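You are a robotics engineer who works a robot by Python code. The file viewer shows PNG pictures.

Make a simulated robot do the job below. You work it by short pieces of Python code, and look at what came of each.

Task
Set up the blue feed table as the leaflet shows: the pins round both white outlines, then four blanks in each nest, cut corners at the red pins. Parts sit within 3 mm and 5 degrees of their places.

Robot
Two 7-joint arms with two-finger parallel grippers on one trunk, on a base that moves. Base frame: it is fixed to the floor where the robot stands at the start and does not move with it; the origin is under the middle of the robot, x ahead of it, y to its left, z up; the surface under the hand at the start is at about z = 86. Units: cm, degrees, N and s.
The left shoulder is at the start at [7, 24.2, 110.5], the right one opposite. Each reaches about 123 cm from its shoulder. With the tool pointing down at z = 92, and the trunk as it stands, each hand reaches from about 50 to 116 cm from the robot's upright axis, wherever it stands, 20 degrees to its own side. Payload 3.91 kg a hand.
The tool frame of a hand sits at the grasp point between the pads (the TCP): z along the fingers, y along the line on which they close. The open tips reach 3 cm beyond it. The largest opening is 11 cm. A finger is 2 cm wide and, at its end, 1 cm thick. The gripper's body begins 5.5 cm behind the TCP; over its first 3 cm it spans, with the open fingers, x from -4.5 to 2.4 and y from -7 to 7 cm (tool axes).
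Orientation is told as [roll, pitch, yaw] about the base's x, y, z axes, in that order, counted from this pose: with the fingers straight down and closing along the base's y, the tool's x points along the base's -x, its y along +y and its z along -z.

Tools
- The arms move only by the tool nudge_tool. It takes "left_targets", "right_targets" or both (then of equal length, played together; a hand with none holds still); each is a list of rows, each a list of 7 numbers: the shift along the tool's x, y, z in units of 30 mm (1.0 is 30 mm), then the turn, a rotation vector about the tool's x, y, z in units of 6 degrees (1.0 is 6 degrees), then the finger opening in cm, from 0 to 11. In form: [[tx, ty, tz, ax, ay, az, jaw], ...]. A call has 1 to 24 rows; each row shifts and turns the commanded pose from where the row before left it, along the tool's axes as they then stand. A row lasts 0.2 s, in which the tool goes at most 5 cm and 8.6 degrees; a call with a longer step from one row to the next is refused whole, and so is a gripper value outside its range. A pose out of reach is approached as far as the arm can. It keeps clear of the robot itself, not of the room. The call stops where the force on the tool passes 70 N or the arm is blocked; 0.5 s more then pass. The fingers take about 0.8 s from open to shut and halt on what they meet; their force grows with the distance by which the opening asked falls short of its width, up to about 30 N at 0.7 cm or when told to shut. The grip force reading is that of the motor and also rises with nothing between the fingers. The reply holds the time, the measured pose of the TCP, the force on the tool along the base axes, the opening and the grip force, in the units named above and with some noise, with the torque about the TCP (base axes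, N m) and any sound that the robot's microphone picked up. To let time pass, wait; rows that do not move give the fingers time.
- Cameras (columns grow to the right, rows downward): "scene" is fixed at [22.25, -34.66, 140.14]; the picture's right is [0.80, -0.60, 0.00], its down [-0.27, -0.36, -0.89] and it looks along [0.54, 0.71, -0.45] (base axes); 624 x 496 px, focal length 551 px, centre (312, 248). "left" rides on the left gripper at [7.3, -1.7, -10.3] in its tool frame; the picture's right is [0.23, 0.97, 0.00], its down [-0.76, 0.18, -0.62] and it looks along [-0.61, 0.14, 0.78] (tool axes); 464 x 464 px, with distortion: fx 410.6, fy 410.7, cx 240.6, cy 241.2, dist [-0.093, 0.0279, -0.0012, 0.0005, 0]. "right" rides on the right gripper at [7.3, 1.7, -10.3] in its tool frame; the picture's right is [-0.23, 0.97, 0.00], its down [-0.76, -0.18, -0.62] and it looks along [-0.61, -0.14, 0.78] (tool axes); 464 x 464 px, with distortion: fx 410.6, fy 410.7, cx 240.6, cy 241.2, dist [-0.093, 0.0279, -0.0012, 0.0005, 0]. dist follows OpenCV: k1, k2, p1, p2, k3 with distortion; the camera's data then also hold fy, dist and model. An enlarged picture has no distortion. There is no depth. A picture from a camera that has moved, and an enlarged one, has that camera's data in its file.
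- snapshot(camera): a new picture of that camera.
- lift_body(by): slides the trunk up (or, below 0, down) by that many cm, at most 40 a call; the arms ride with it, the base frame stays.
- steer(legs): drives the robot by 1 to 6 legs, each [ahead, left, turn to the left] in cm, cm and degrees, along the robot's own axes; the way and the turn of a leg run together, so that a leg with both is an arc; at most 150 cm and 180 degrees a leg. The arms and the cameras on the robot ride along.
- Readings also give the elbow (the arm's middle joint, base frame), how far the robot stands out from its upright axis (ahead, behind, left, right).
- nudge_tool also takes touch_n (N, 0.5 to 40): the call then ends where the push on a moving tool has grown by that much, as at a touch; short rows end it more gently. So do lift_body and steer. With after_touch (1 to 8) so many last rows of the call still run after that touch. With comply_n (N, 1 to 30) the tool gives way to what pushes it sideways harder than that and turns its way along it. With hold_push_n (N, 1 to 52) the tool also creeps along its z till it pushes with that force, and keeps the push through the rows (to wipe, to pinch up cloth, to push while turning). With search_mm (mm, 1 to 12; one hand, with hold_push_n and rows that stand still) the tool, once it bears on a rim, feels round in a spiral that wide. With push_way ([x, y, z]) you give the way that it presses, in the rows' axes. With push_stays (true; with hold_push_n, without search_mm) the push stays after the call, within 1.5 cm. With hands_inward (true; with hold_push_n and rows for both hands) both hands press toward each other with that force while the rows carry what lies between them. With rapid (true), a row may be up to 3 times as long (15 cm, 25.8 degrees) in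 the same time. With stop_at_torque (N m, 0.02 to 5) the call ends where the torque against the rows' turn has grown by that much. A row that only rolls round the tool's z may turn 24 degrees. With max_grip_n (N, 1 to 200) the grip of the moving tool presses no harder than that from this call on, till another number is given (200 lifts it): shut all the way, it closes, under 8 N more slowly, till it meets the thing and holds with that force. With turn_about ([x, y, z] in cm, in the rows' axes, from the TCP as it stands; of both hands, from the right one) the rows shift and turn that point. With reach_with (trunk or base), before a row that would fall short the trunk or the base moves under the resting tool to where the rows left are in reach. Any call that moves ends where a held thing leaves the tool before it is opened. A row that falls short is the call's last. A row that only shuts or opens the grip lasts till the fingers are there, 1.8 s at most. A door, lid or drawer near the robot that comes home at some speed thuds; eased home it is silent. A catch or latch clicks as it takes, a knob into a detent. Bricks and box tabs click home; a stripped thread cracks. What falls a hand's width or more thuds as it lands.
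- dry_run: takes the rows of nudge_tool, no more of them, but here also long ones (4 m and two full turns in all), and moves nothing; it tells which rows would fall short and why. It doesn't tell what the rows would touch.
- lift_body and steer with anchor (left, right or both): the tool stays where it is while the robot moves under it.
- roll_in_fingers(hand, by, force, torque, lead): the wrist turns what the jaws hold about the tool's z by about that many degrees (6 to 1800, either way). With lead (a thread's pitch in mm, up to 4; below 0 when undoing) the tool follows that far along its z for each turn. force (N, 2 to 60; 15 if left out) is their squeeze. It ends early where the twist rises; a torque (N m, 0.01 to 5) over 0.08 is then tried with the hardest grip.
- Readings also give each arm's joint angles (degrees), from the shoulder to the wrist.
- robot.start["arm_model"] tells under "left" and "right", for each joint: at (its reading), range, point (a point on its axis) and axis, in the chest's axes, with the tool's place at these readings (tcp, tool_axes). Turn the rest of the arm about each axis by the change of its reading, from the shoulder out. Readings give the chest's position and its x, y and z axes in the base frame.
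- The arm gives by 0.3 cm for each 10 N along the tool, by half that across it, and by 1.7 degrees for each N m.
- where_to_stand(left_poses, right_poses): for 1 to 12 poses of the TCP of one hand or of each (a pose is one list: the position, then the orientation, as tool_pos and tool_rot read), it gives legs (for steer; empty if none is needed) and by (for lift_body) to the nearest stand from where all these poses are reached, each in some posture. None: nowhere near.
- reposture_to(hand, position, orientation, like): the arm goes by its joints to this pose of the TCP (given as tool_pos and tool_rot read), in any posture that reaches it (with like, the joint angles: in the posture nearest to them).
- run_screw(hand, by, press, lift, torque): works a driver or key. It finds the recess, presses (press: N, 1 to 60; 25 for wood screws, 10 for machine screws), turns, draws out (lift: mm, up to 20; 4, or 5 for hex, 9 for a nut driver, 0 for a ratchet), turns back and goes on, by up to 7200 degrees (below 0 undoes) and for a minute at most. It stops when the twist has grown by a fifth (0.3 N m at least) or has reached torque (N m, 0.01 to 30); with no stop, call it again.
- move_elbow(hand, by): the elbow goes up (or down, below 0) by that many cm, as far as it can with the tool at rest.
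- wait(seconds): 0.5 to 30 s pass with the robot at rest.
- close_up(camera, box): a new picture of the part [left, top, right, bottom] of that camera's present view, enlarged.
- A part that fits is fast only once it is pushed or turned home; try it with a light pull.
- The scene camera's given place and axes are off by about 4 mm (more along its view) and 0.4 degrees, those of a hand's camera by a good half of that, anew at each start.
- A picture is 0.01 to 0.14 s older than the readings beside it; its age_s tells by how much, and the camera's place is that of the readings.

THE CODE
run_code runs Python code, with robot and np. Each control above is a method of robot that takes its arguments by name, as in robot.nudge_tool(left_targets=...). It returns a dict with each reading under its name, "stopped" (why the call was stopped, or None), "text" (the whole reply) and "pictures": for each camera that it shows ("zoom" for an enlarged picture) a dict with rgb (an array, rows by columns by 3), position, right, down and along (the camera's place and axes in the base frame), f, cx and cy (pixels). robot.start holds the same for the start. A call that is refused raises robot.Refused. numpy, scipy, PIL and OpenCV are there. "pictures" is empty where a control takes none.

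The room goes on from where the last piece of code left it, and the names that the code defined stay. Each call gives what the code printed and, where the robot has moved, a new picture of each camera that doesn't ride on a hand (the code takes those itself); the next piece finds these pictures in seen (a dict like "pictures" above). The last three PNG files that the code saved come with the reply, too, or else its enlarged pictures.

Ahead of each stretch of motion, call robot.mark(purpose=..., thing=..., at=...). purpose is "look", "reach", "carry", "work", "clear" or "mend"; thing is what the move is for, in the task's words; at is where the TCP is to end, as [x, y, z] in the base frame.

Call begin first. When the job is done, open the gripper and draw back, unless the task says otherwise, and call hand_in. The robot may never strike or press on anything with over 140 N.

Request:
begin()

```text
The code runs in /workdir/runs/start0.
clock: 0.0
left_tool_pos: [47.34, 52.14, 120.24]
left_tool_rot: [0.0, 0.0, 0.0]
left_wrist_force: [0.2, -1.0, 0.2]
left_moment: [-0.01, -0.02, -0.05]
left_grip_width: 10.98
left_finger_force: 0.1
left_joint angles: [22.0, 108.5, 3.9, 123.2, 119.1, -101.4, 33.2]
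left_elbow: [3.79, 75.51, 127.83]
right_tool_pos: [76.85, 11.38, 119.83]
right_tool_rot: [-0.1, -0.1, 0.0]
right_wrist_force: [-0.2, -0.8, 0.5]
right_moment: [0.01, 0.03, -0.04]
right_grip_width: 11.03
right_finger_force: 0.0
right_joint angles: [103.3, 13.6, -76.5, 83.6, -78.7, 107.3, -106.7]
right_elbow: [58.63, -33.6, 123.74]
trunk travel left (down, up): [-55.0, 39.0]
robot x, y, heading: [0.32, 0.16, 0.0]
stands out: [82.5, 27.0, 85.6, 41.6]
chest position: [0.77, 0.42, 110.41]
chest axes: [[1.0, 0.0, -0.0077], [0.0, 1.0, -0.0042], [0.0077, 0.0042, 1.0]]
at 0 s; pictures: scene
```

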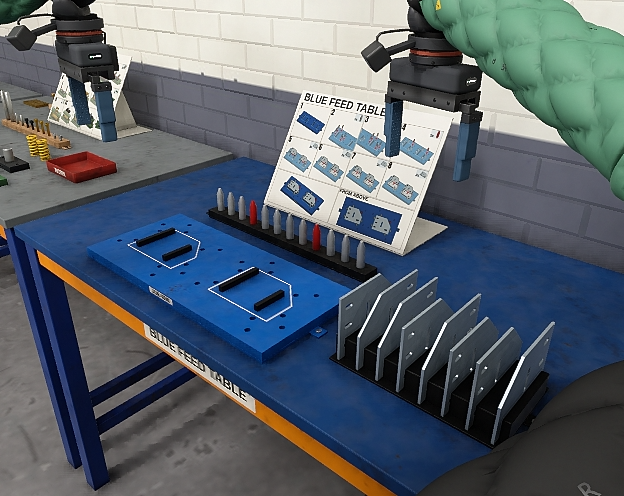

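```python
from PIL import Image
import cv2, json
print(robot.start.keys())
print({k:v for k,v in robot.start['pictures']['scene'].items() if k!='rgb'})
def save(p,name,scale=1):
    im=Image.fromarray(p['rgb'])
    if scale!=1: im=im.resize((int(im.width*scale),int(im.height*scale)),Image.LANCZOS)
    im.save(name)
z=robot.close_up(camera='scene',box=[260,80,460,260])
print(z['text']); print(z['pictures']['zoom']['rgb'].shape)
save(z['pictures']['zoom'],'leaf.png')
L=robot.snapshot(camera='left'); R=robot.snapshot(camera='right')
save(L['pictures']['left'],'l.png'); save(R['pictures']['right'],'r.png')
print({k:v for k,v in R['pictures']['right'].items() if k!='rgb'})
print(robot.start['arm_model'])
```

```text
dict_keys(['stopped', 'text', 'clock', 'left_tool_pos', 'left_tool_rot', 'left_wrist_force', 'left_moment', 'left_grip_width', 'left_finger_force', 'left_joint angles', 'left_elbow', 'right_tool_pos', 'right_tool_rot', 'right_wrist_force', 'right_moment', 'right_grip_width', 'right_finger_force', 'right_joint angles', 'right_elbow', 'trunk travel left (down, up)', 'robot x, y, heading', 'stands out', 'chest position', 'chest axes', 'pictures', 'arm_model'])
{'position': array([ 22.25, -34.66, 140.14]), 'right': array([ 0.7978, -0.6029,  0.    ]), 'down': array([-0.2732, -0.3616, -0.8914]), 'along': array([ 0.5374,  0.7112, -0.4532]), 'f': 550.7, 'cx': 312.0, 'cy': 248.0, 'age_s': 0.089}
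2.76 times; it has an f, cx and cy of its own
(496, 624, 3)
{'position': array([ 69.62,  13.2 , 129.87]), 'right': array([ 2.281e-01,  9.736e-01, -8.000e-04]), 'down': array([ 0.7622, -0.178 ,  0.6224]), 'along': array([ 0.6059, -0.1426, -0.7827]), 'f': 410.6, 'cx': 240.6, 'cy': 241.2, 'fy': 410.7, 'dist': array([-0.093 ,  0.0279, -0.0012,  0.0005,  0.    ]), 'model': 'radial', 'age_s': 0.106}
{'left': {'at': [21.97, 108.46, 3.91, 123.18, 119.13, -101.45, 33.19], 'range': [[-66.0, 170.0], [-23.0, 147.0], [-147.0, 147.0], [2.0, 144.0], [-164.0, 164.0], [-115.0, 115.0], [-172.0, 172.0]], 'point': [[6.15, 15.12, 0.19], [6.15, 23.78, 0.22], [4.19, 39.15, 5.04], [2.96, 74.93, 17.9], [17.46, 69.23, 23.01], [45.21, 50.96, 30.0], [45.29, 51.01, 24.5]], 'axis': [[0.0, -1.0, -0.0042], [0.9245, -0.0016, 0.3813], [0.1207, -0.9473, -0.2967], [0.4239, 0.3194, -0.8475], [-0.8174, 0.538, -0.206], [-0.5472, -0.8369, -0.0146], [-0.0145, -0.008, 0.9999]], 'slides': [False, False, False, False, False, False, False], 'tcp': [45.48, 51.12, 11.0], 'tool_axes': [[-0.9999, 0.0, -0.0145], [-0.0002, 1.0, 0.008], [0.0145, 0.008, -0.9999]]}, 'right': {'at': [103.34, 13.61, -76.51, 83.59, -78.75, 107.33, -106.75], 'range': [[-66.0, 170.0], [-23.0, 147.0], [-147.0, 147.0], [2.0, 144.0], [-164.0, 164.0], [-115.0, 115.0], [-172.0, 172.0]], 'point': [[6.15, -16.06, 0.05], [6.15, -24.72, 0.02], [21.47, -28.55, 3.76], [57.82, -33.99, 13.54], [65.56, -20.7, 19.21], [74.77, 10.25, 29.7], [74.85, 10.29, 24.2]], 'axis': [[0.0, -1.0, -0.0042], [0.2381, 0.0041, -0.9712], [0.944, -0.2363, 0.2305], [-0.2849, -0.2307, 0.9304], [0.2711, 0.9116, 0.309], [-0.9574, 0.2887, -0.0119], [0.0147, 0.0077, -0.9999]], 'slides': [False, False, False, False, False, False, False], 'tcp': [75.05, 10.4, 10.7], 'tool_axes': [[-0.9999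, 0.0005, -0.0147], [0.0004, 1.0, 0.0077], [0.0147, 0.0077, -0.9999]]}}
at 0 s; pictures: leaf.png, l.png, r.png
```

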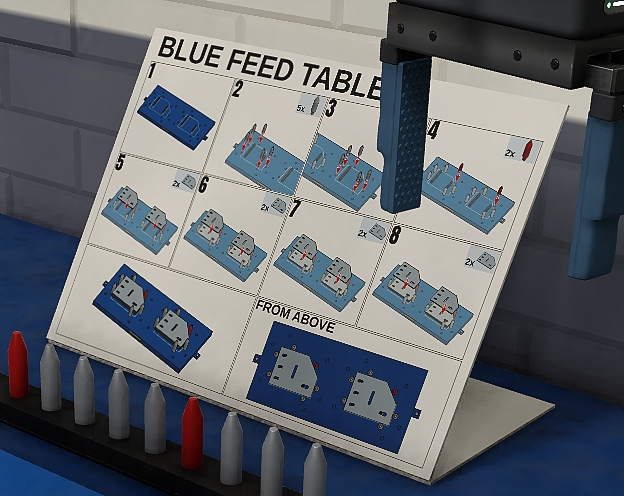

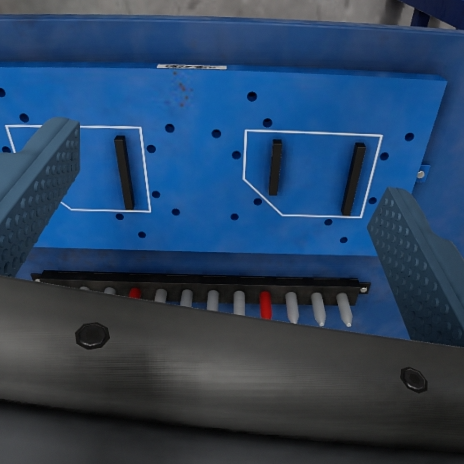

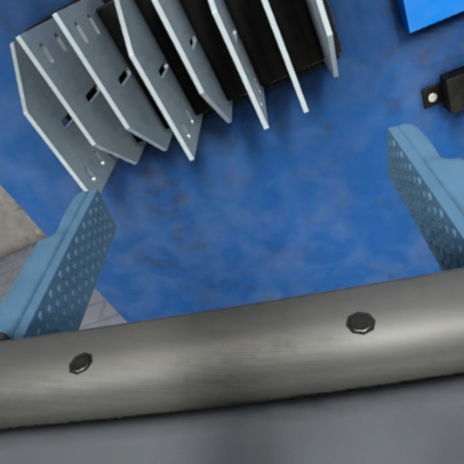

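```python
def zoom(cam,box,name=None,scale=1):
    z=robot.close_up(camera=cam,box=box)
    p=z['pictures']['zoom']
    if name: save(p,name,scale)
    return p
zoom('scene',[325,180,415,252],'a.png',1.6)
zoom('scene',[320,105,400,169],'b.png',1.6)
zoom('scene',[370,110,450,174],'c.png',1.6)
```

```text
at 0 s; pictures: a.png, b.png, c.png
```

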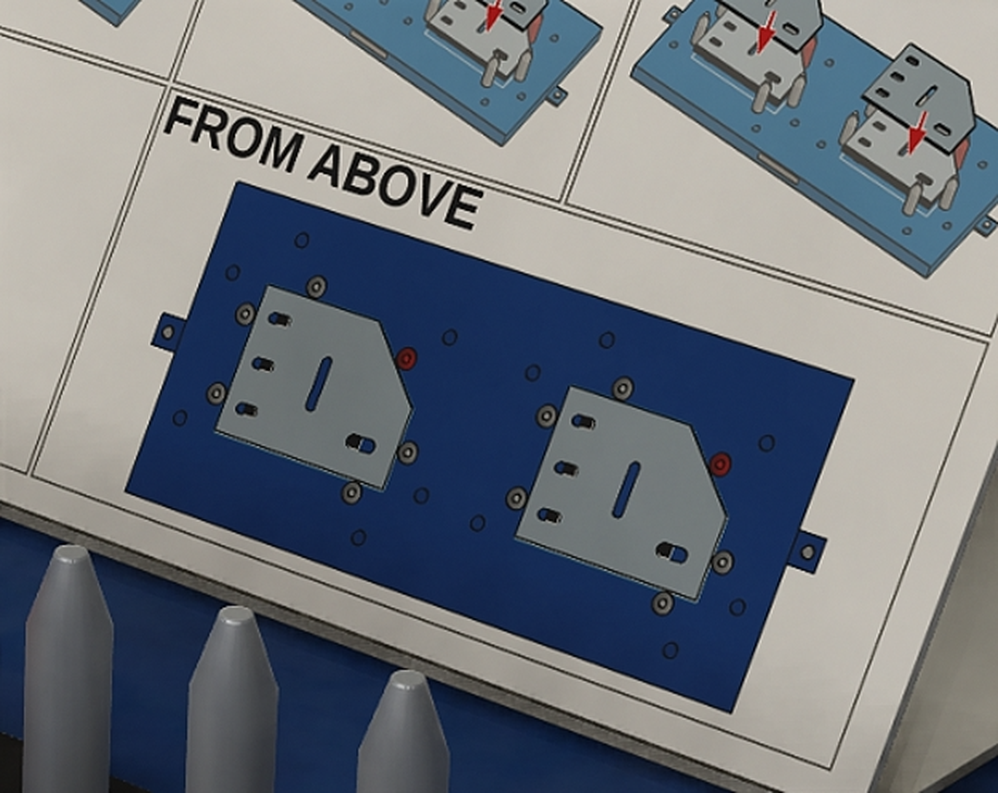

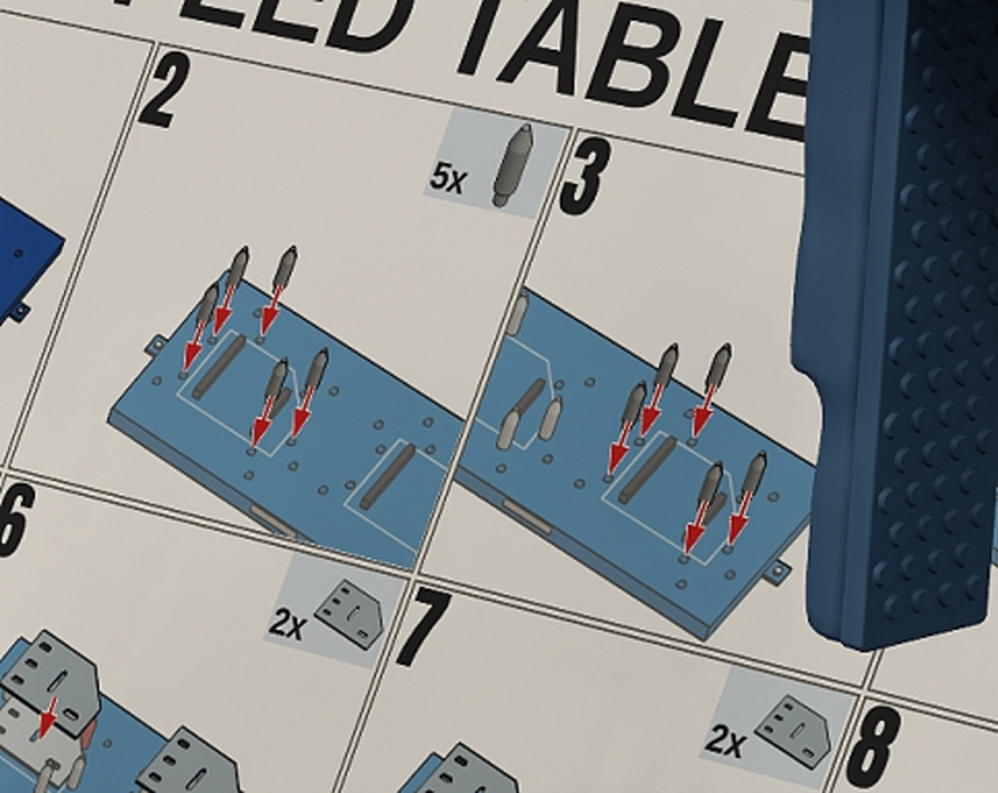

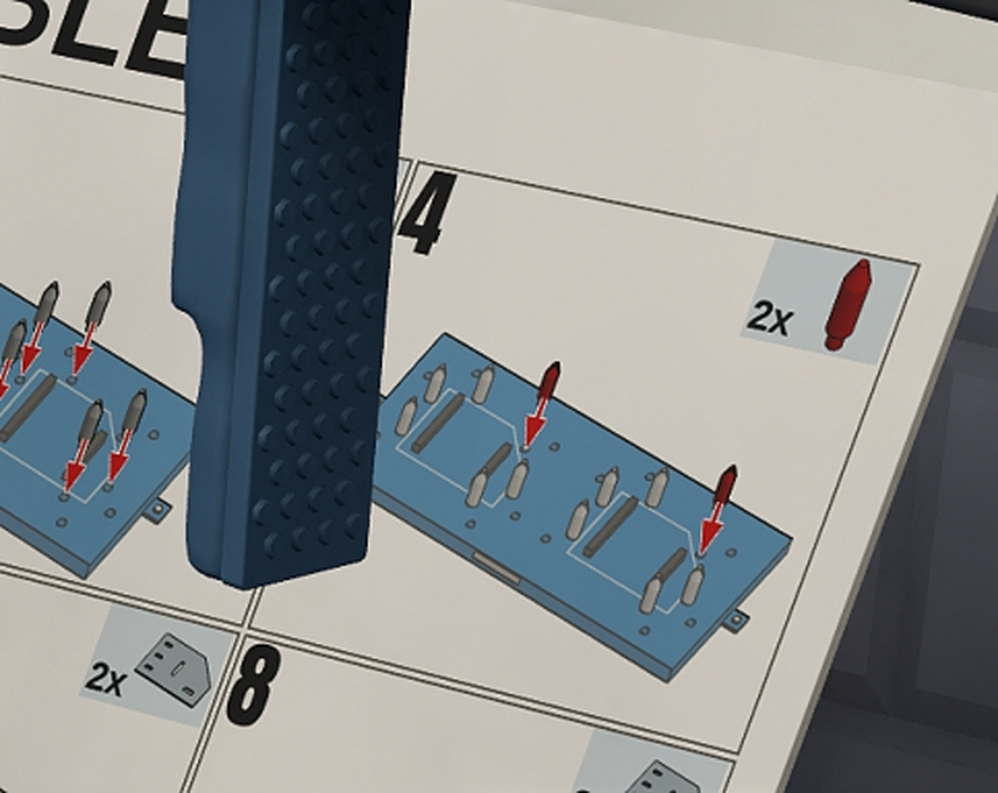

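```python
zoom('scene',[80,190,250,325],'a.png',1.8)
zoom('scene',[190,230,360,365],'b.png',1.8)
zoom('scene',[320,255,570,454],'c.png',1.8)
```

```text
at 0 s; pictures: a.png, b.png, c.png
```

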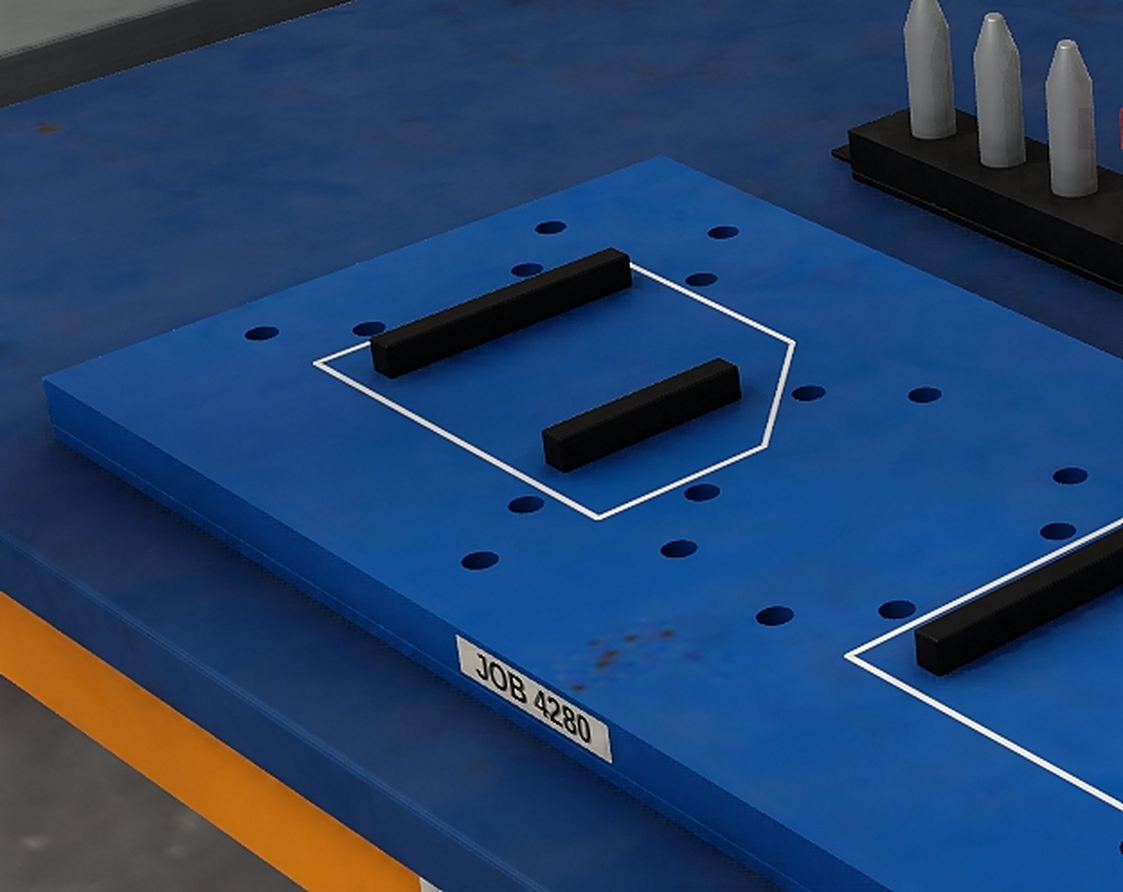

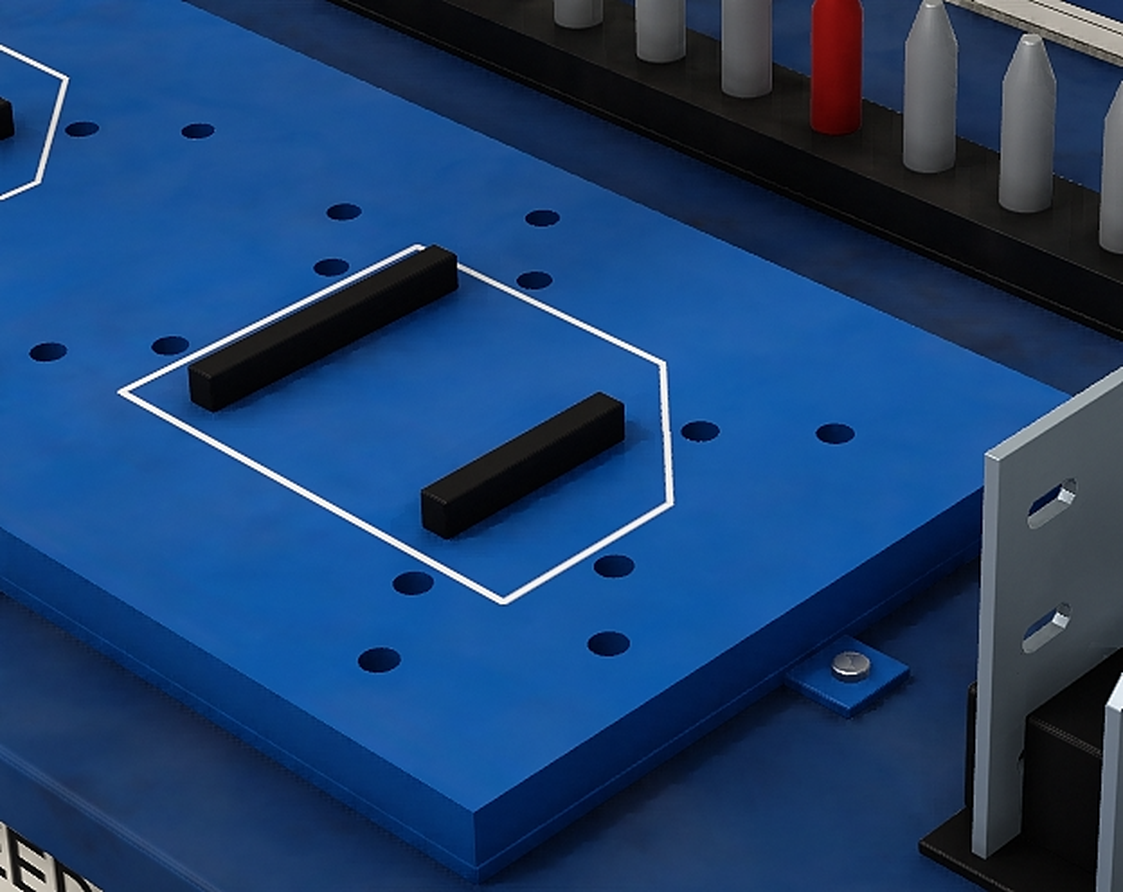

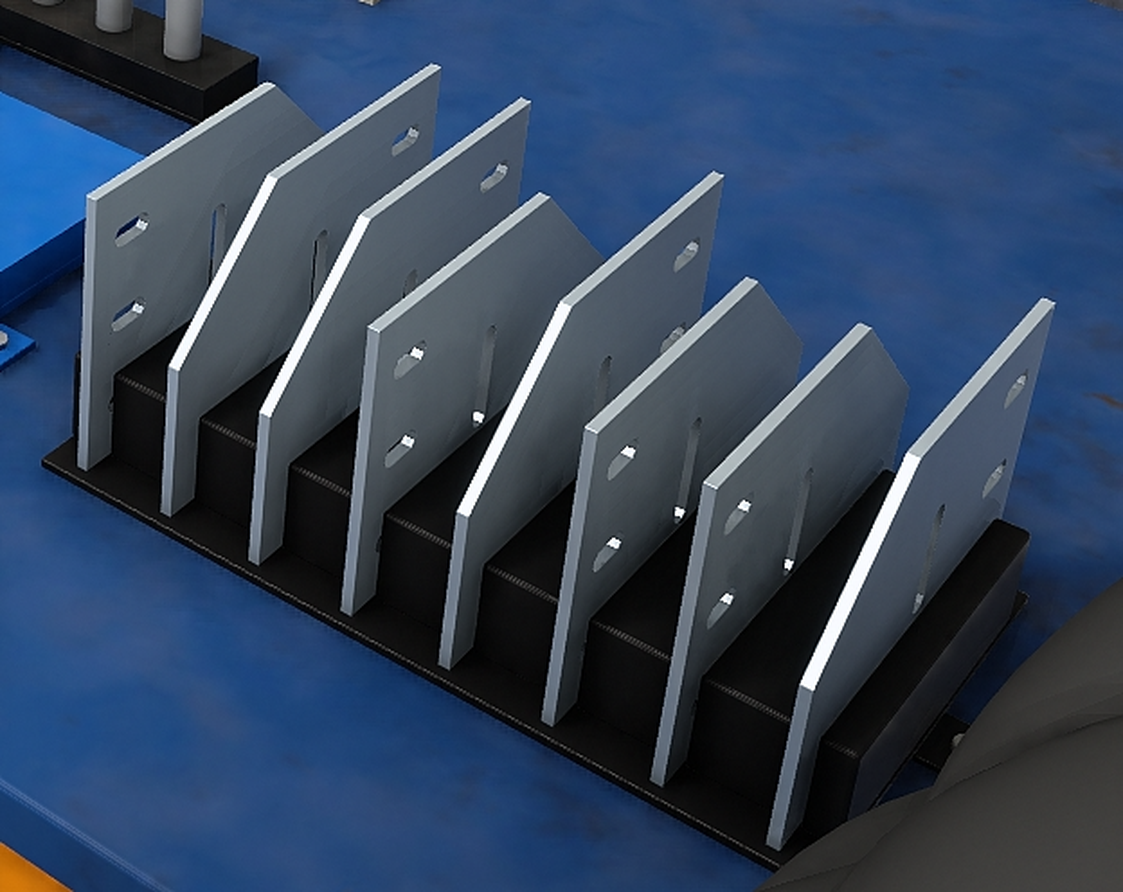

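```python
zoom('scene',[200,160,390,311],'a.png',1.8)
zoom('scene',[275,135,375,215],'b.png',1.8)
zoom('left',[160,40,464,344],'c.png',2.2)
```

```text
at 0 s; pictures: a.png, b.png, c.png
```

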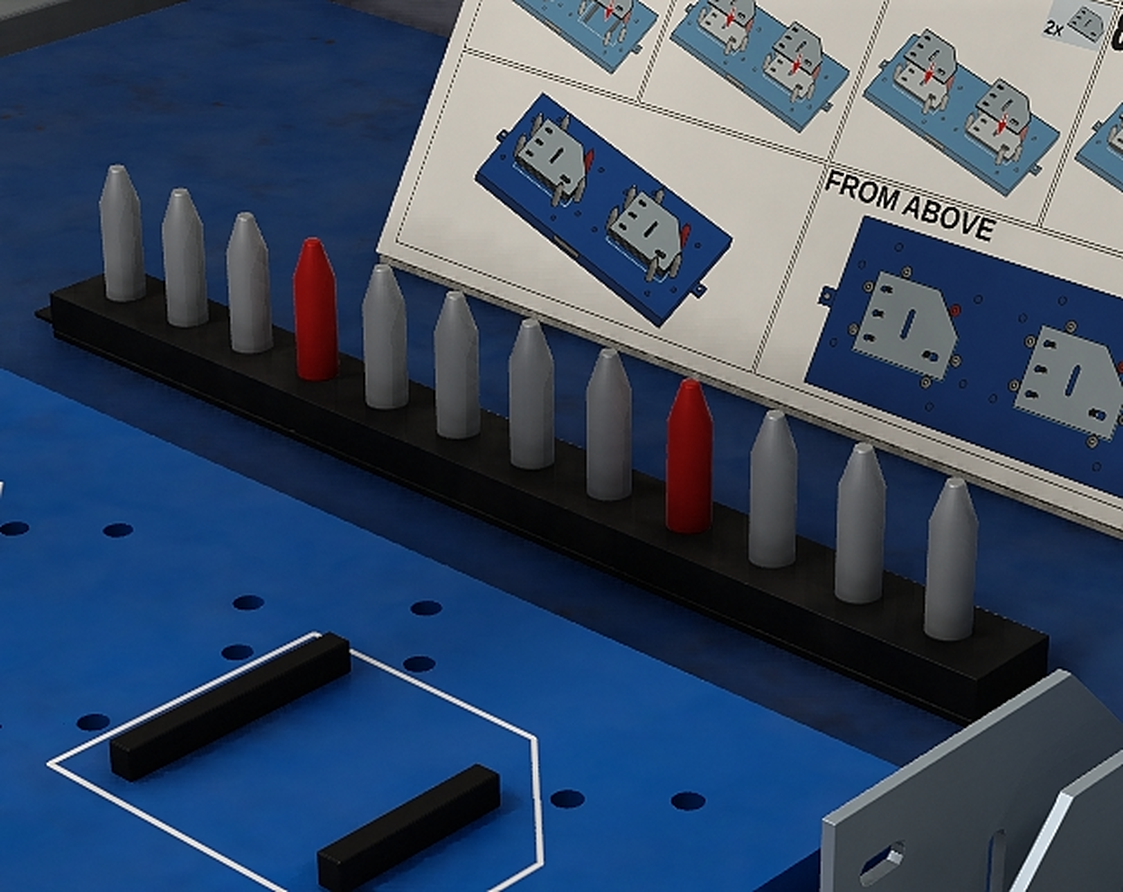

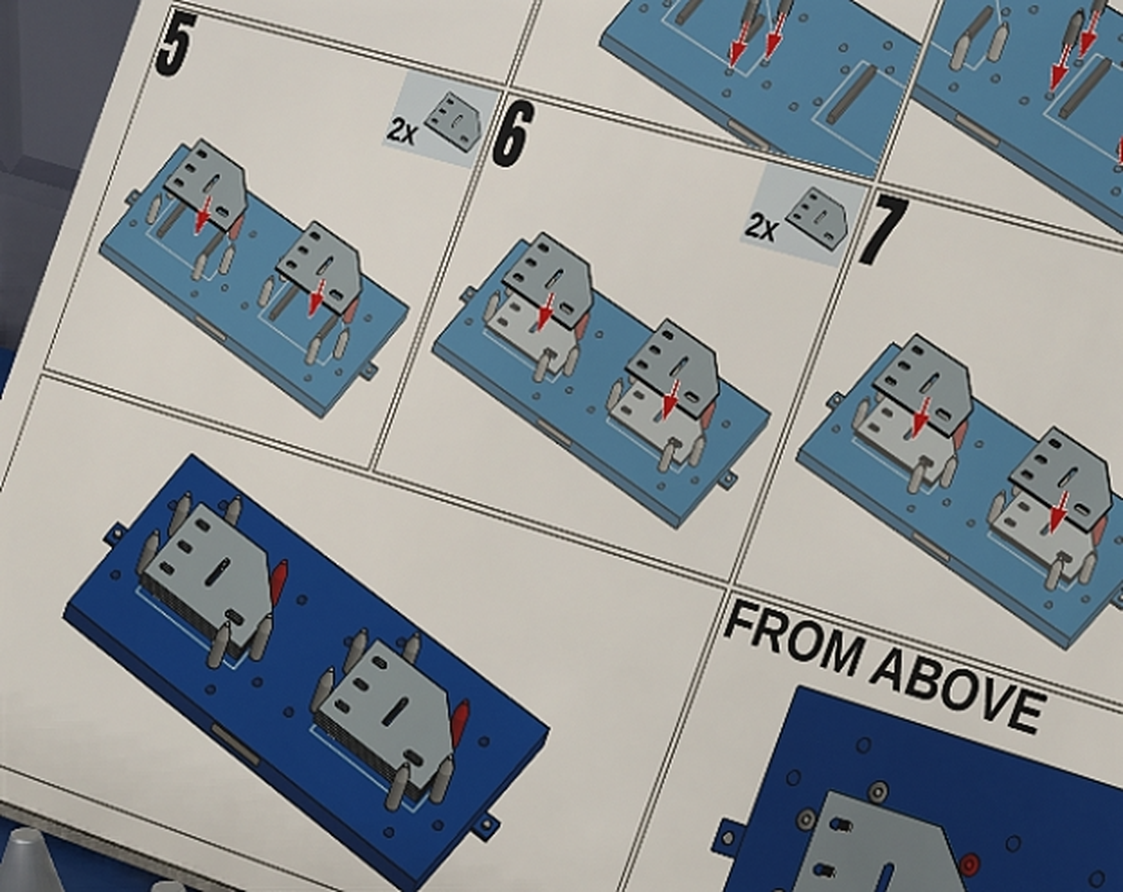

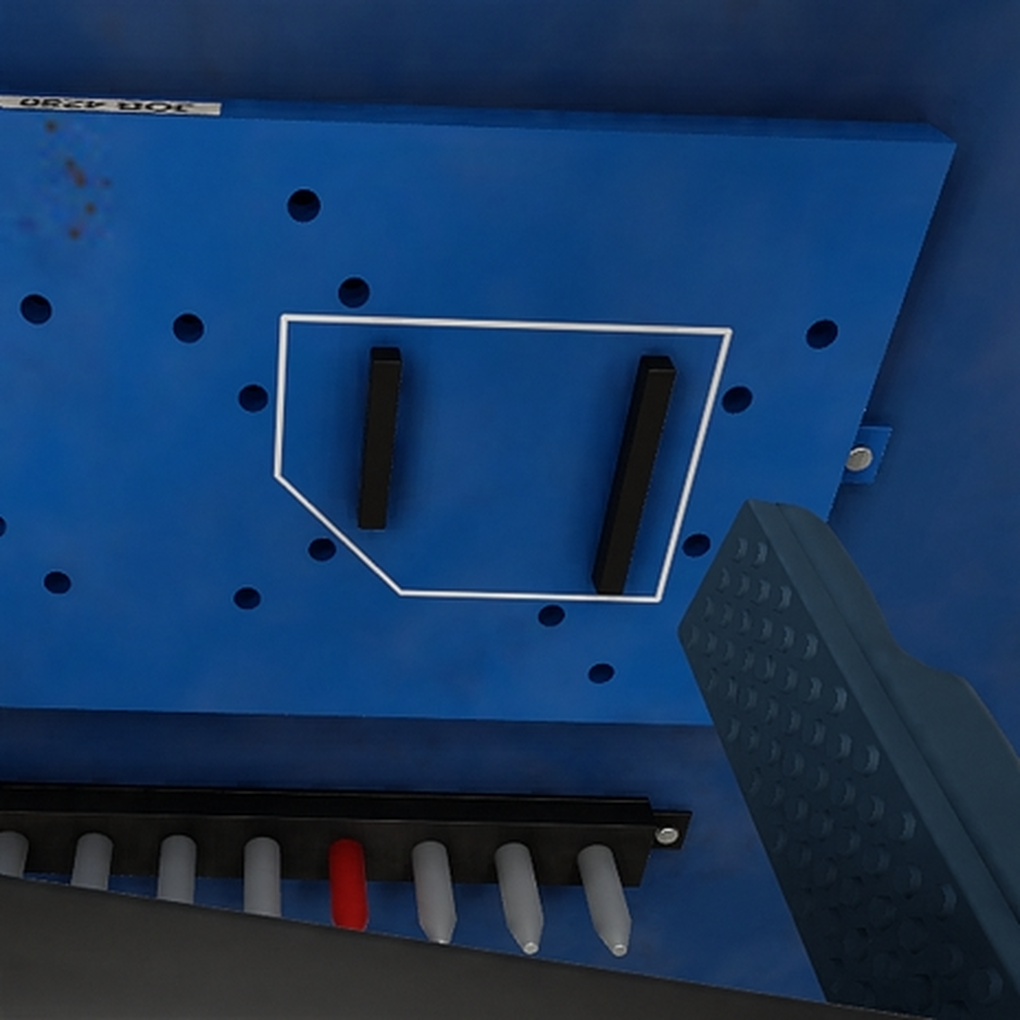

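```python
from scipy import ndimage as ndi
from scipy.spatial.transform import Rotation as Rot
from scipy.optimize import least_squares
np.set_printoptions(precision=3,suppress=True,linewidth=150)
def ray(p,u,v):
    x=(u-p['cx'])/p['f']; y=(v-p['cy'])/p.get('fy',p['f'])
    if 'dist' in p and p['dist'] is not None:
        K=np.eye(3)
        q=cv2.undistortPoints(np.array([[[x,y]]],float),K,np.array(p['dist'],float))[0,0]; x,y=q
    d=np.array(p['right'])*x+np.array(p['down'])*y+np.array(p['along'])
    return np.array(p['position'],float),d/np.linalg.norm(d)
def onz(p,u,v,z):
    o,d=ray(p,u,v); return o+d*(z-o[2])/d[2]
def proj(p,X):
    X=np.asarray(X,float); q=X-np.array(p['position'])
    x=q@p['right']/(q@p['along']); y=q@p['down']/(q@p['along'])
    if 'dist' in p and p['dist'] is not None:
        k1,k2,p1,p2,k3=p['dist']; r2=x*x+y*y; g=1+k1*r2+k2*r2*r2+k3*r2**3
        x,y=x*g+2*p1*x*y+p2*(r2+2*x*x), y*g+p1*(r2+2*y*y)+2*p2*x*y
    return np.stack([x*p['f']+p['cx'],y*p.get('fy',p['f'])+p['cy']],-1)
def tri(rays):
    A=np.zeros((3,3));b=np.zeros(3)
    for o,d in rays:
        M=np.eye(3)-np.outer(d,d);A+=M;b+=M@o
    X=np.linalg.solve(A,b)
    return X,[np.linalg.norm(np.cross(X-o,d)) for o,d in rays]
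def holes(p,amin=60,amax=3000,th=0.68):
    im=p['rgb'].astype(float); B=ndi.gaussian_filter(im[...,2],0.7)
    bg=ndi.median_filter(B[::4,::4],size=15); bg=cv2.resize(bg,(B.shape[1],B.shape[0]))
    m=B<th*bg
    lab,n=ndi.label(m); out=[]
    for i,s in enumerate(ndi.find_objects(lab)):
        mm=ndi.binary_fill_holes(lab[s]==i+1); a=mm.sum()
        if a<amin or a>amax: continue
        if s[0].start==0 or s[1].start==0 or s[0].stop==B.shape[0] or s[1].stop==B.shape[1]: continue
        yy,xx=np.nonzero(mm); C=np.cov(xx,yy); ea=4*np.pi*np.sqrt(max(np.linalg.det(C),1e-9))
        ev=np.linalg.eigvalsh(C)
        if a/ea<0.96 or ev[1]/ev[0]>12: continue
        out.append((xx.mean()+s[1].start+.5,yy.mean()+s[0].start+.5,4*np.sqrt(ev[1]),4*np.sqrt(ev[0])))
    return out
SZ=[zoom('scene',b) for b in ([100,205,225,304],[190,245,315,344])]
LZ=[zoom('left',b) for b in ([0,70,200,270],[110,70,310,270],[230,70,430,270])]
for p in SZ+LZ:
    print({k:v for k,v in p.items() if k!='rgb'})
    for h in holes(p): 
        X=onz(p,h[0],h[1],88); print(np.array(h),X, 'dia',h[2]/p['f']*((X-p['position'])@p['along']))
```

```text
{'position': array([ 22.25, -34.66, 140.14]), 'right': array([ 0.798, -0.603,  0.   ]), 'down': array([-0.273, -0.362, -0.891]), 'along': array([ 0.537,  0.711, -0.453]), 'f': 2749.3, 'cx': 1058.3, 'cy': 215.6, 'age_s': 0.089}
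[316.045  98.021  23.134   9.274] [64.167 77.066 88.   ] dia 1.057017933305334
[446.416 101.566  23.1     9.185] [68.746 73.118 88.   ] dia 1.0525440351319353
[297.585 129.827  22.262   9.511] [62.107 74.341 88.   ] dia 0.9925110386820014
[430.056 137.442  24.074  10.069] [66.469 70.05  88.   ] dia 1.0670715218780658
[ 97.838 178.013  24.935   9.995] [53.276 74.909 88.   ] dia 1.0723018963475641
[511.094 223.156  25.163  11.396] [65.488 60.34  88.   ] dia 1.0473080618619945
[598.723 224.509  25.202  11.147] [68.338 58.032 88.   ] dia 1.0479263082333143
[430.375 298.399  26.67   12.327] [59.935 56.36  88.   ] dia 1.053620436574787
[297.496 307.556  27.467  12.421] [55.443 58.816 88.   ] dia 1.078444208860258
[413.257 341.046  27.674  13.125] [57.908 53.616 88.   ] dia 1.0626883571433263
[262.698 349.66   27.971  13.151] [53.031 56.467 88.   ] dia 1.0680751685797132
[577.91  386.968  28.201  14.028] [61.293 46.713 88.   ] dia 1.0512512251532724
[485.545 391.809  28.284  14.048] [58.386 48.467 88.   ] dia 1.051101797262005
[276.781 437.312  23.525  10.458] [50.906 50.083 88.   ] dia 0.8496753064966314
[341.31  476.655  22.271   8.192] [51.663 46.2   88.   ] dia 0.7853090771072327
{'position': array([ 22.25, -34.66, 140.14]), 'right': array([ 0.798, -0.603,  0.   ]), 'down': array([-0.273, -0.362, -0.891]), 'along': array([ 0.537,  0.711, -0.453]), 'f': 2749.3, 'cx': 609.0, 'cy': 15.9, 'age_s': 0.089}
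[61.604 23.514 25.502 11.064] [65.48 60.34 88.  ] dia 1.0613862516320693
[149.491  24.806  24.944  11.24 ] [68.341 58.03  88.   ] dia 1.0371955849498424
[259.654  86.109  26.443  12.22 ] [69.251 50.63  88.   ] dia 1.0536356667423654
[409.828  90.808  26.226  12.326] [73.808 46.694 88.   ] dia 1.041631561731468
[250.401 127.953  26.884  13.042] [67.219 47.896 88.   ] dia 1.0415147858273837
[403.77  137.865  27.126  13.438] [71.531 43.661 88.   ] dia 1.0440395865316916
[128.517 187.236  27.929  13.861] [61.292 46.717 88.   ] dia 1.0411344727312908
[ 36.101 192.066  28.305  14.023] [58.383 48.473 88.   ] dia 1.0519078033614069
[528.947 252.021  28.79   15.577] [70.547 34.009 88.   ] dia 1.0306347954068706
[463.949 354.087  30.431  17.578] [65.02  30.049 88.   ] dia 1.0253388107248027
[312.313 366.859  31.203  17.753] [60.545 32.479 88.   ] dia 1.0436782378914276
[459.788 412.773  31.949  18.576] [62.991 27.323 88.   ] dia 1.0413074778286007
[286.613 425.017  32.355  18.535] [58.134 30.139 88.   ] dia 1.0473938928940558
{'position': array([ 40.03,  50.36, 130.44]), 'right': array([-0.228,  0.974, -0.001]), 'down': array([0.762, 0.179, 0.623]), 'along': array([ 0.606,  0.141, -0.782]), 'f': 903.2, 'cx': 553.3, 'cy': 395.4, 'age_s': 0.091}
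[ 61.39  115.66   25.285  18.275] [61.573 31.021 88.   ] dia 1.2187029407167485
[396.022 144.711  22.266  19.566] [59.349 46.905 88.   ] dia 1.095320737661921
[ 20.113 187.891  22.717  13.919] [66.007 28.595 88.   ] dia 1.1538881371909568
[355.015 190.53   21.295  18.28 ] [62.262 45.173 88.   ] dia 1.0834310125021167
[366.296 292.137  19.34   15.851] [68.206 46.354 88.   ] dia 1.0647510229226793
[410.573 331.211  18.928  14.735] [70.24  49.072 88.   ] dia 1.0759367217467337
[285.057 341.132  18.951  14.307] [72.572 42.157 88.   ] dia 1.0864258078802953
[335.031 381.227  18.157  13.67 ] [74.841 45.184 88.   ] dia 1.0771749355054132
{'position': array([ 40.03,  50.36, 130.44]), 'right': array([-0.228,  0.974, -0.001]), 'down': array([0.762, 0.179, 0.623]), 'along': array([ 0.606,  0.141, -0.782]), 'f': 931.9, 'cx': 303.7, 'cy': 397.7, 'age_s': 0.091}
[329.672  66.118  23.354  22.905] [53.939 54.794 88.   ] dia 1.0592164226693317
[365.019 127.301  22.558  21.044] [56.351 57.128 88.   ] dia 1.0665483205632074
[141.318 138.954  22.821  19.973] [59.345 46.9   88.   ] dia 1.0879736550603458
[248.399 152.173  21.591  20.455] [58.832 51.998 88.   ] dia 1.0388262188234336
[ 99.042 186.282  22.092  18.798] [62.261 45.169 88.   ] dia 1.08932850455622
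[294.171 201.528  20.887  19.314] [60.863 54.72  88.   ] dia 1.041189567024894
[110.738 291.071  19.891  16.188] [68.201 46.353 88.   ] dia 1.0612533039625365
[342.612 307.996  19.58   16.308] [66.407 58.668 88.   ] dia 1.0584349981796375
[156.496 331.409  19.466  15.159] [70.235 49.075 88.   ] dia 1.0724007727774243
[ 26.888 341.548  19.482  14.894] [72.562 42.154 88.   ] dia 1.0823041286342652
[289.962 342.513  18.563  15.479] [69.281 56.397 88.   ] dia 1.031791471649208
[ 78.402 383.105  18.547  14.134] [74.845 45.179 88.   ] dia 1.0664318771890269
{'position': array([ 40.03,  50.36, 130.44]), 'right': array([-0.228,  0.974, -0.001]), 'down': array([0.762, 0.179, 0.623]), 'along': array([ 0.606,  0.141, -0.782]), 'f': 923.1, 'cx': 24.2, 'cy': 397.3, 'age_s': 0.091}
[49.955 68.759 23.093 22.607] [53.935 54.795 88.   ] dia 1.057336338088082
[ 84.907 129.511  22.2    20.927] [56.354 57.127 88.   ] dia 1.059665830045362
[411.173 158.279  23.64   18.308] [54.124 72.986 88.   ] dia 1.1512427045405824
[ 14.721 203.011  20.812  18.851] [60.865 54.718 88.   ] dia 1.0473820630471418
[351.827 204.147  22.151  17.476] [57.044 71.258 88.   ] dia 1.115315226366235
[323.704 305.474  19.85   14.811] [62.971 72.448 88.   ] dia 1.0804017118716212
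[ 62.652 308.479  19.279  16.129] [66.411 58.664 88.   ] dia 1.0521365910684732
[ 10.621 342.63   18.68   15.261] [69.28  56.399 88.   ] dia 1.0481444719874262
[222.477 354.537  19.013  14.733] [67.336 68.265 88.   ] dia 1.0771336107955132
[257.237 394.825  18.356  13.516] [69.615 71.292 88.   ] dia 1.0759450665152692
at 0 s; pictures: 016_zoom.png, 017_zoom.png, 018_zoom.png
```

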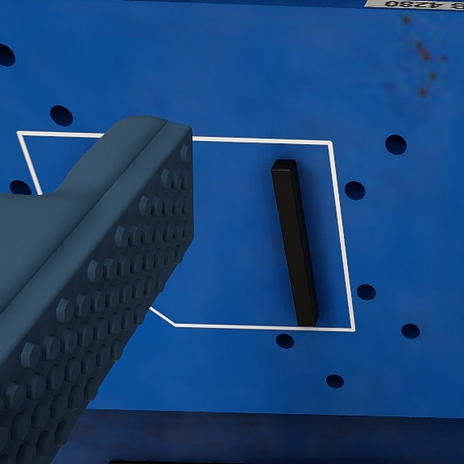

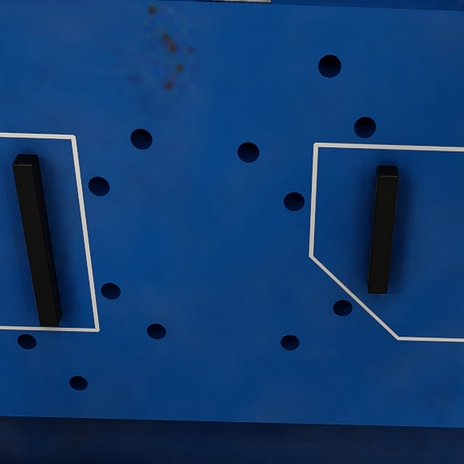

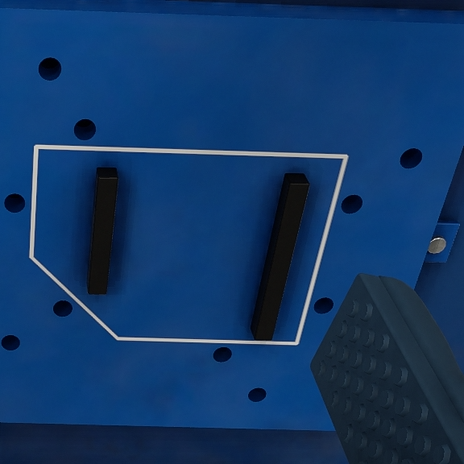

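```python
def collect(Z,z=88.8):
    out=[]
    for p in Z:
        for h in holes(p):
            X=onz(p,h[0],h[1],z); dia=h[2]/p['f']*((X-p['position'])@p['along'])
            if 0.93<dia<1.25 and not any(np.linalg.norm(X-o[0])<0.5 for o in out): out.append((X,ray(p,h[0],h[1])))
    return out
SZ.append(zoom('scene',[230,255,335,338]))
hs=collect(SZ); hl=collect(LZ)
pairs=[]
for X,r in hs:
    c=[(np.linalg.norm(X-Y),k) for k,(Y,_) in enumerate(hl)]; d,k=min(c)
    if d<1.6:
        P,e=tri([r,hl[k][1]]); print(X,hl[k][0],P,np.array(e)); pairs.append((r,hl[k][1],P))
    else: print(X,'--')
```

```text
[63.524 75.352 88.8  ] --
[68.033 71.465 88.8  ] [69.058 70.897 88.8  ] [68.014 70.479 89.499] [0.459 0.459]
[61.495 72.669 88.8  ] [62.539 72.031 88.8  ] [61.598 71.632 89.478] [0.51 0.51]
[65.791 68.444 88.8  ] [66.822 67.927 88.8  ] [65.866 67.616 89.423] [0.47 0.47]
[52.8   73.228 88.8  ] [53.858 72.559 88.8  ] [53.1   72.297 89.331] [0.561 0.561]
[64.825 58.883 88.8  ] [65.91  58.512 88.8  ] [65.053 58.425 89.269] [0.483 0.483]
[67.631 56.61  88.8  ] [68.729 56.283 88.8  ] [67.853 56.228 89.249] [0.47 0.47]
[59.357 54.963 88.8  ] [60.47  54.638 88.8  ] [59.716 54.643 89.168] [0.519 0.519]
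[54.933 57.382 88.8  ] [56.043 57.    88.8  ] [55.329 56.993 89.156] [0.544 0.544]
[57.361 52.261 88.8  ] [58.477 51.967 88.8  ] [57.768 52.017 89.112] [0.526 0.526]
[52.559 55.068 88.8  ] [53.677 54.711 88.8  ] [53.002 54.746 89.099] [0.555 0.555]
[60.694 45.464 88.8  ] [61.843 45.271 88.8  ] [61.136 45.391 89.051] [0.513 0.513]
[57.831 47.192 88.8  ] [58.984 46.97  88.8  ] [58.289 47.077 89.053] [0.532 0.532]
[68.53  49.321 88.8  ] [69.671 49.097 88.8  ] [68.847 49.159 89.146] [0.472 0.472]
[73.017 45.446 88.8  ] [74.185 45.281 88.8  ] [73.351 45.389 89.104] [0.454 0.454]
[66.529 46.629 88.8  ] [67.675 46.43  88.8  ] [66.899 46.53  89.101] [0.482 0.482]
[70.775 42.459 88.8  ] [71.959 42.312 88.8  ] [71.166 42.457 89.065] [0.47 0.47]
[69.806 32.956 88.8  ] --
[64.364 29.056 88.8  ] [65.518 29.005 88.8  ] [64.907 29.232 88.886] [0.479 0.479]
[59.957 31.449 88.8  ] [61.167 31.385 88.8  ] [60.534 31.604 88.892] [0.527 0.527]
[62.366 26.372 88.8  ] --
[57.583 29.145 88.8  ] --
[72.607 30.698 88.8  ] --
at 0 s; pictures: 019_zoom.png
```

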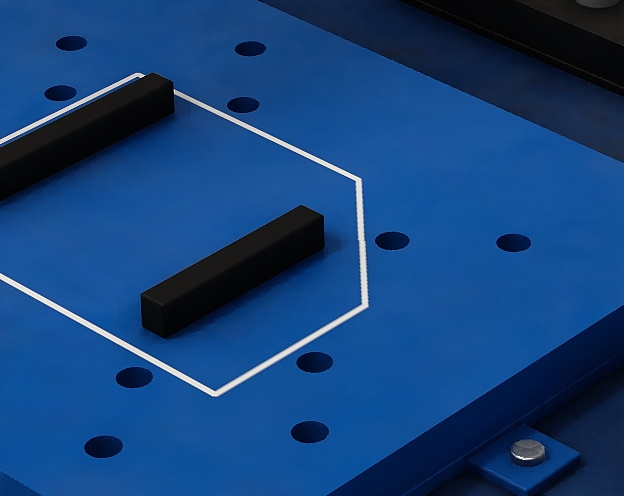

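```python
def corr(p,c):
    # c: 6-vector, shift (cam axes, cm) and rotation (cam axes, rad)
    R=np.array([p['right'],p['down'],p['along']]).T
    U,_,Vt=np.linalg.svd(R); R=U@Vt
    R2=R@Rot.from_rotvec(c[3:]).as_matrix()
    q=dict(p); q['position']=np.array(p['position'])+R@c[:3]; q['right'],q['down'],q['along']=R2.T
    return q
def obs_of(Z,z=88.9):
    out=[]
    for p in Z:
        for h in holes(p):
            X=onz(p,h[0],h[1],z); dia=h[2]/p['f']*((X-p['position'])@p['along'])
            if 0.93<dia<1.25: out.append((p,h[0],h[1],X))
    return out
oS=obs_of(SZ); oL=obs_of(LZ)
LM=[]
def assoc(X,tol=1.7):
    for k,Y in enumerate(LM):
        if np.linalg.norm(X[:2]-Y[:2])<tol: return k
    LM.append(X.copy()); return len(LM)-1
OBS=[('left',p,u,v,assoc(X)) for p,u,v,X in oL]+[('scene',p,u,v,assoc(X)) for p,u,v,X in oS]
print(len(LM))
def res(x):
    c={'left':x[:6],'scene':x[6:12]}; z=x[12]; P=x[13:].reshape(-1,2); r=[]
    for cam,p,u,v,k in OBS:
        r+=list((proj(corr(p,c[cam]),[*P[k],z])-[u,v])/0.4)
    r+=list(x[:3]/0.15)+list(x[3:6]/np.radians(0.17))+list(x[6:9]/np.array([.3,.3,.5]))+list(x[9:12]/np.radians(.3))
    return np.array(r)
s=least_squares(res,np.r_[np.zeros(12),88.9,np.array(LM)[:,:2].ravel()],loss='soft_l1')
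print(s.x[:13],np.degrees(s.x[3:6]),np.degrees(s.x[9:12]),np.std(s.fun))
CAL={'left':s.x[:6],'scene':s.x[6:12],'right':np.zeros(6)}; ZP=s.x[12]; HP=s.x[13:].reshape(-1,2); print(HP)
p=corr(LZ[2],CAL['left'])
C=np.array([onz(p,*q,ZP) for q in [(347,156),(36,146),(31,257),(118,338),(297,343)]]); print(C)
print(np.linalg.norm(C-np.roll(C,-1,0),axis=1))
```

```text
24
[ 0.026 -0.094 -0.009  0.001 -0.     0.003  0.458 -0.314  0.143 -0.003  0.006 -0.003 88.445] [ 0.084 -0.008  0.17 ] [-0.182  0.341 -0.194] 0.35589677837375633
[[61.076 31.288]
 [58.93  46.967]
 [65.51  28.887]
 [61.806 45.25 ]
 [67.67  46.404]
 [69.682 49.083]
 [71.955 42.255]
 [74.211 45.234]
 [53.624 54.773]
 [56.013 57.072]
 [58.449 51.997]
 [60.457 54.681]
 [65.94  58.567]
 [68.768 56.317]
 [53.867 72.754]
 [56.737 71.037]
 [62.588 72.199]
 [66.898 68.044]
 [69.146 71.031]
 [64.62  74.868]
 [70.996 32.784]
 [63.506 26.216]
 [58.68  28.987]
 [73.825 30.53 ]]
[[54.448 69.694 88.445]
 [57.329 55.015 88.445]
 [63.252 56.173 88.445]
 [67.126 62.025 88.445]
 [65.213 71.791 88.445]]
[14.958  6.036  7.018  9.952 10.967]
at 0 s; pictures: none, as the robot has not moved
```

```python
PZ1=zoom('scene',[200,170,304,253],'a.png',1.6)
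PZ2=zoom('scene',[290,210,394,293],'b.png',1.6)
PL=zoom('left',[260,240,380,360],'c.png',2)
```

```text
at 0 s; pictures: a.png, b.png, c.png
```

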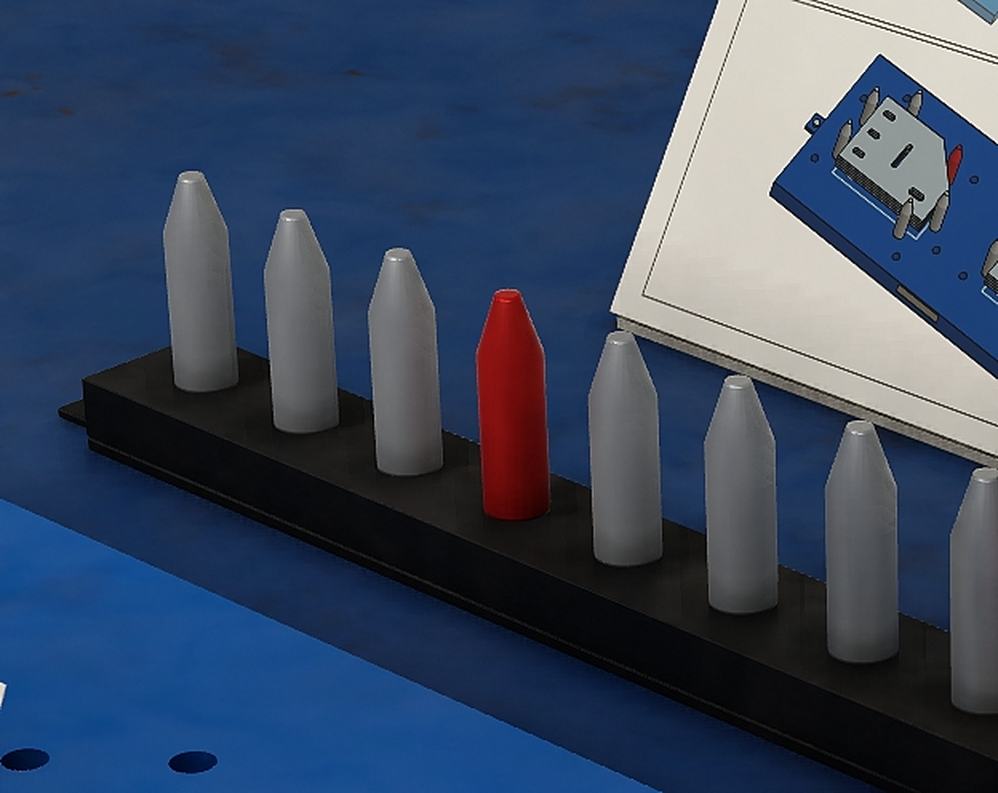

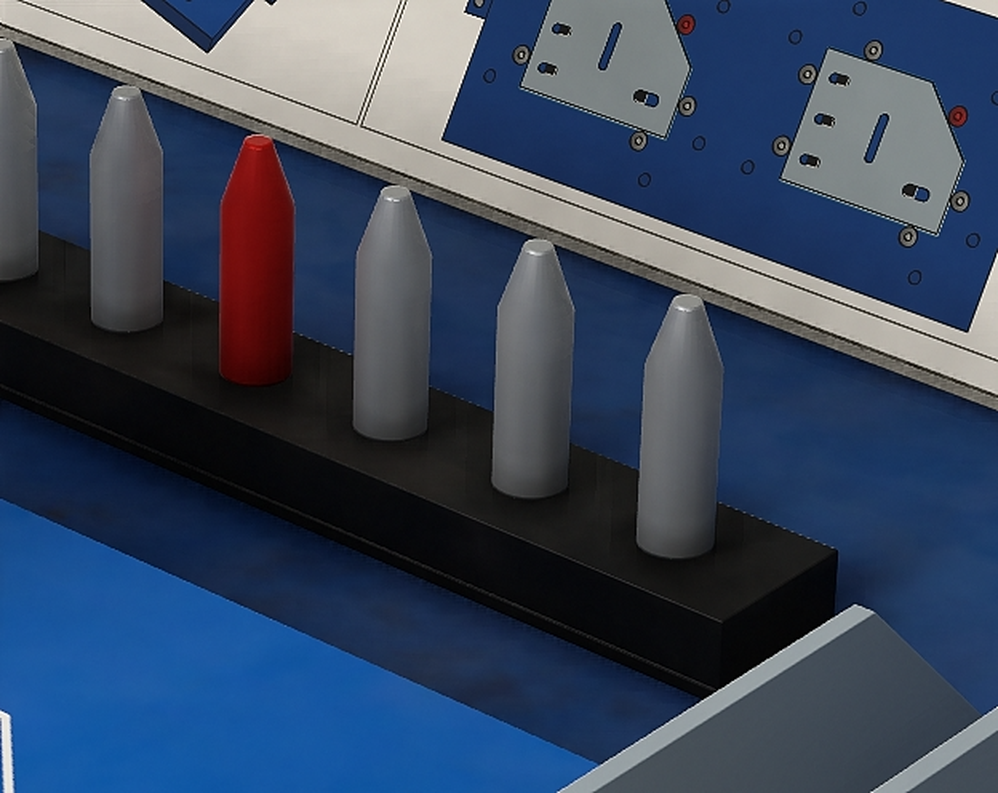

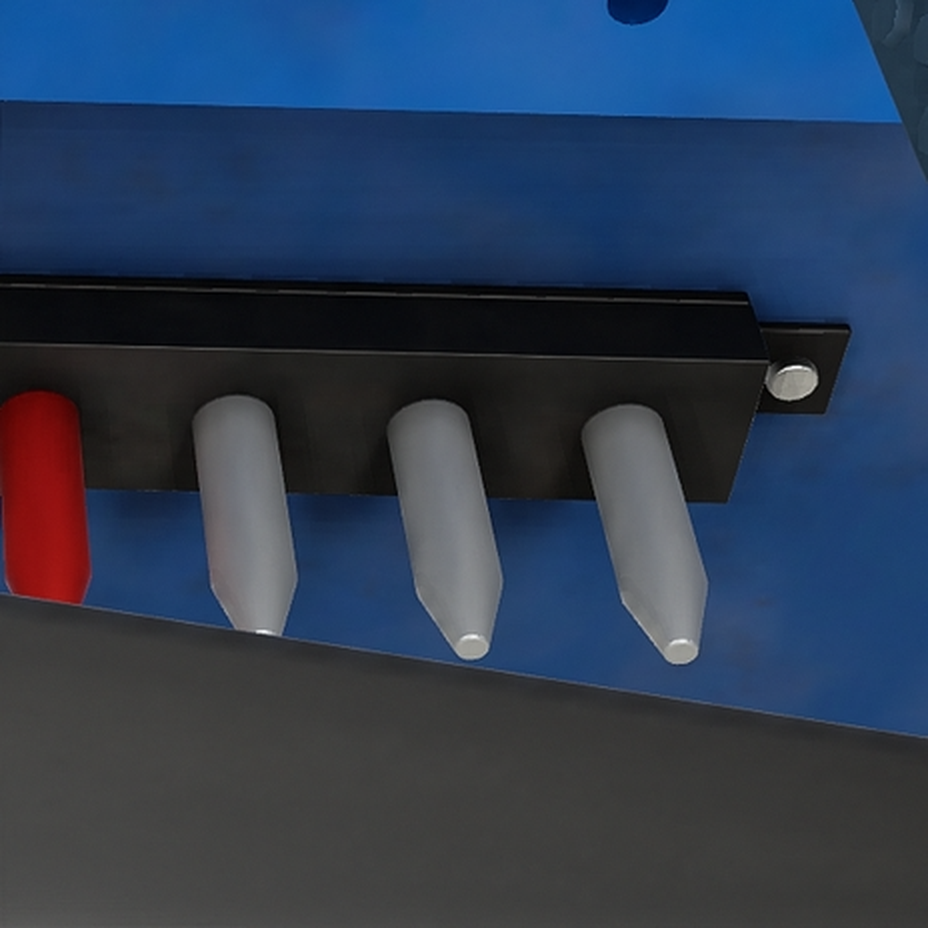

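```python
GZ=zoom('scene',[300,0,540,191],'a.png',1.8)
GZ2=zoom('scene',[0,0,190,151],'b.png',1.8)
LZ0=zoom('left',[0,0,464,464],'c.png',2)
```

```text
at 0 s; pictures: a.png, b.png, c.png
```

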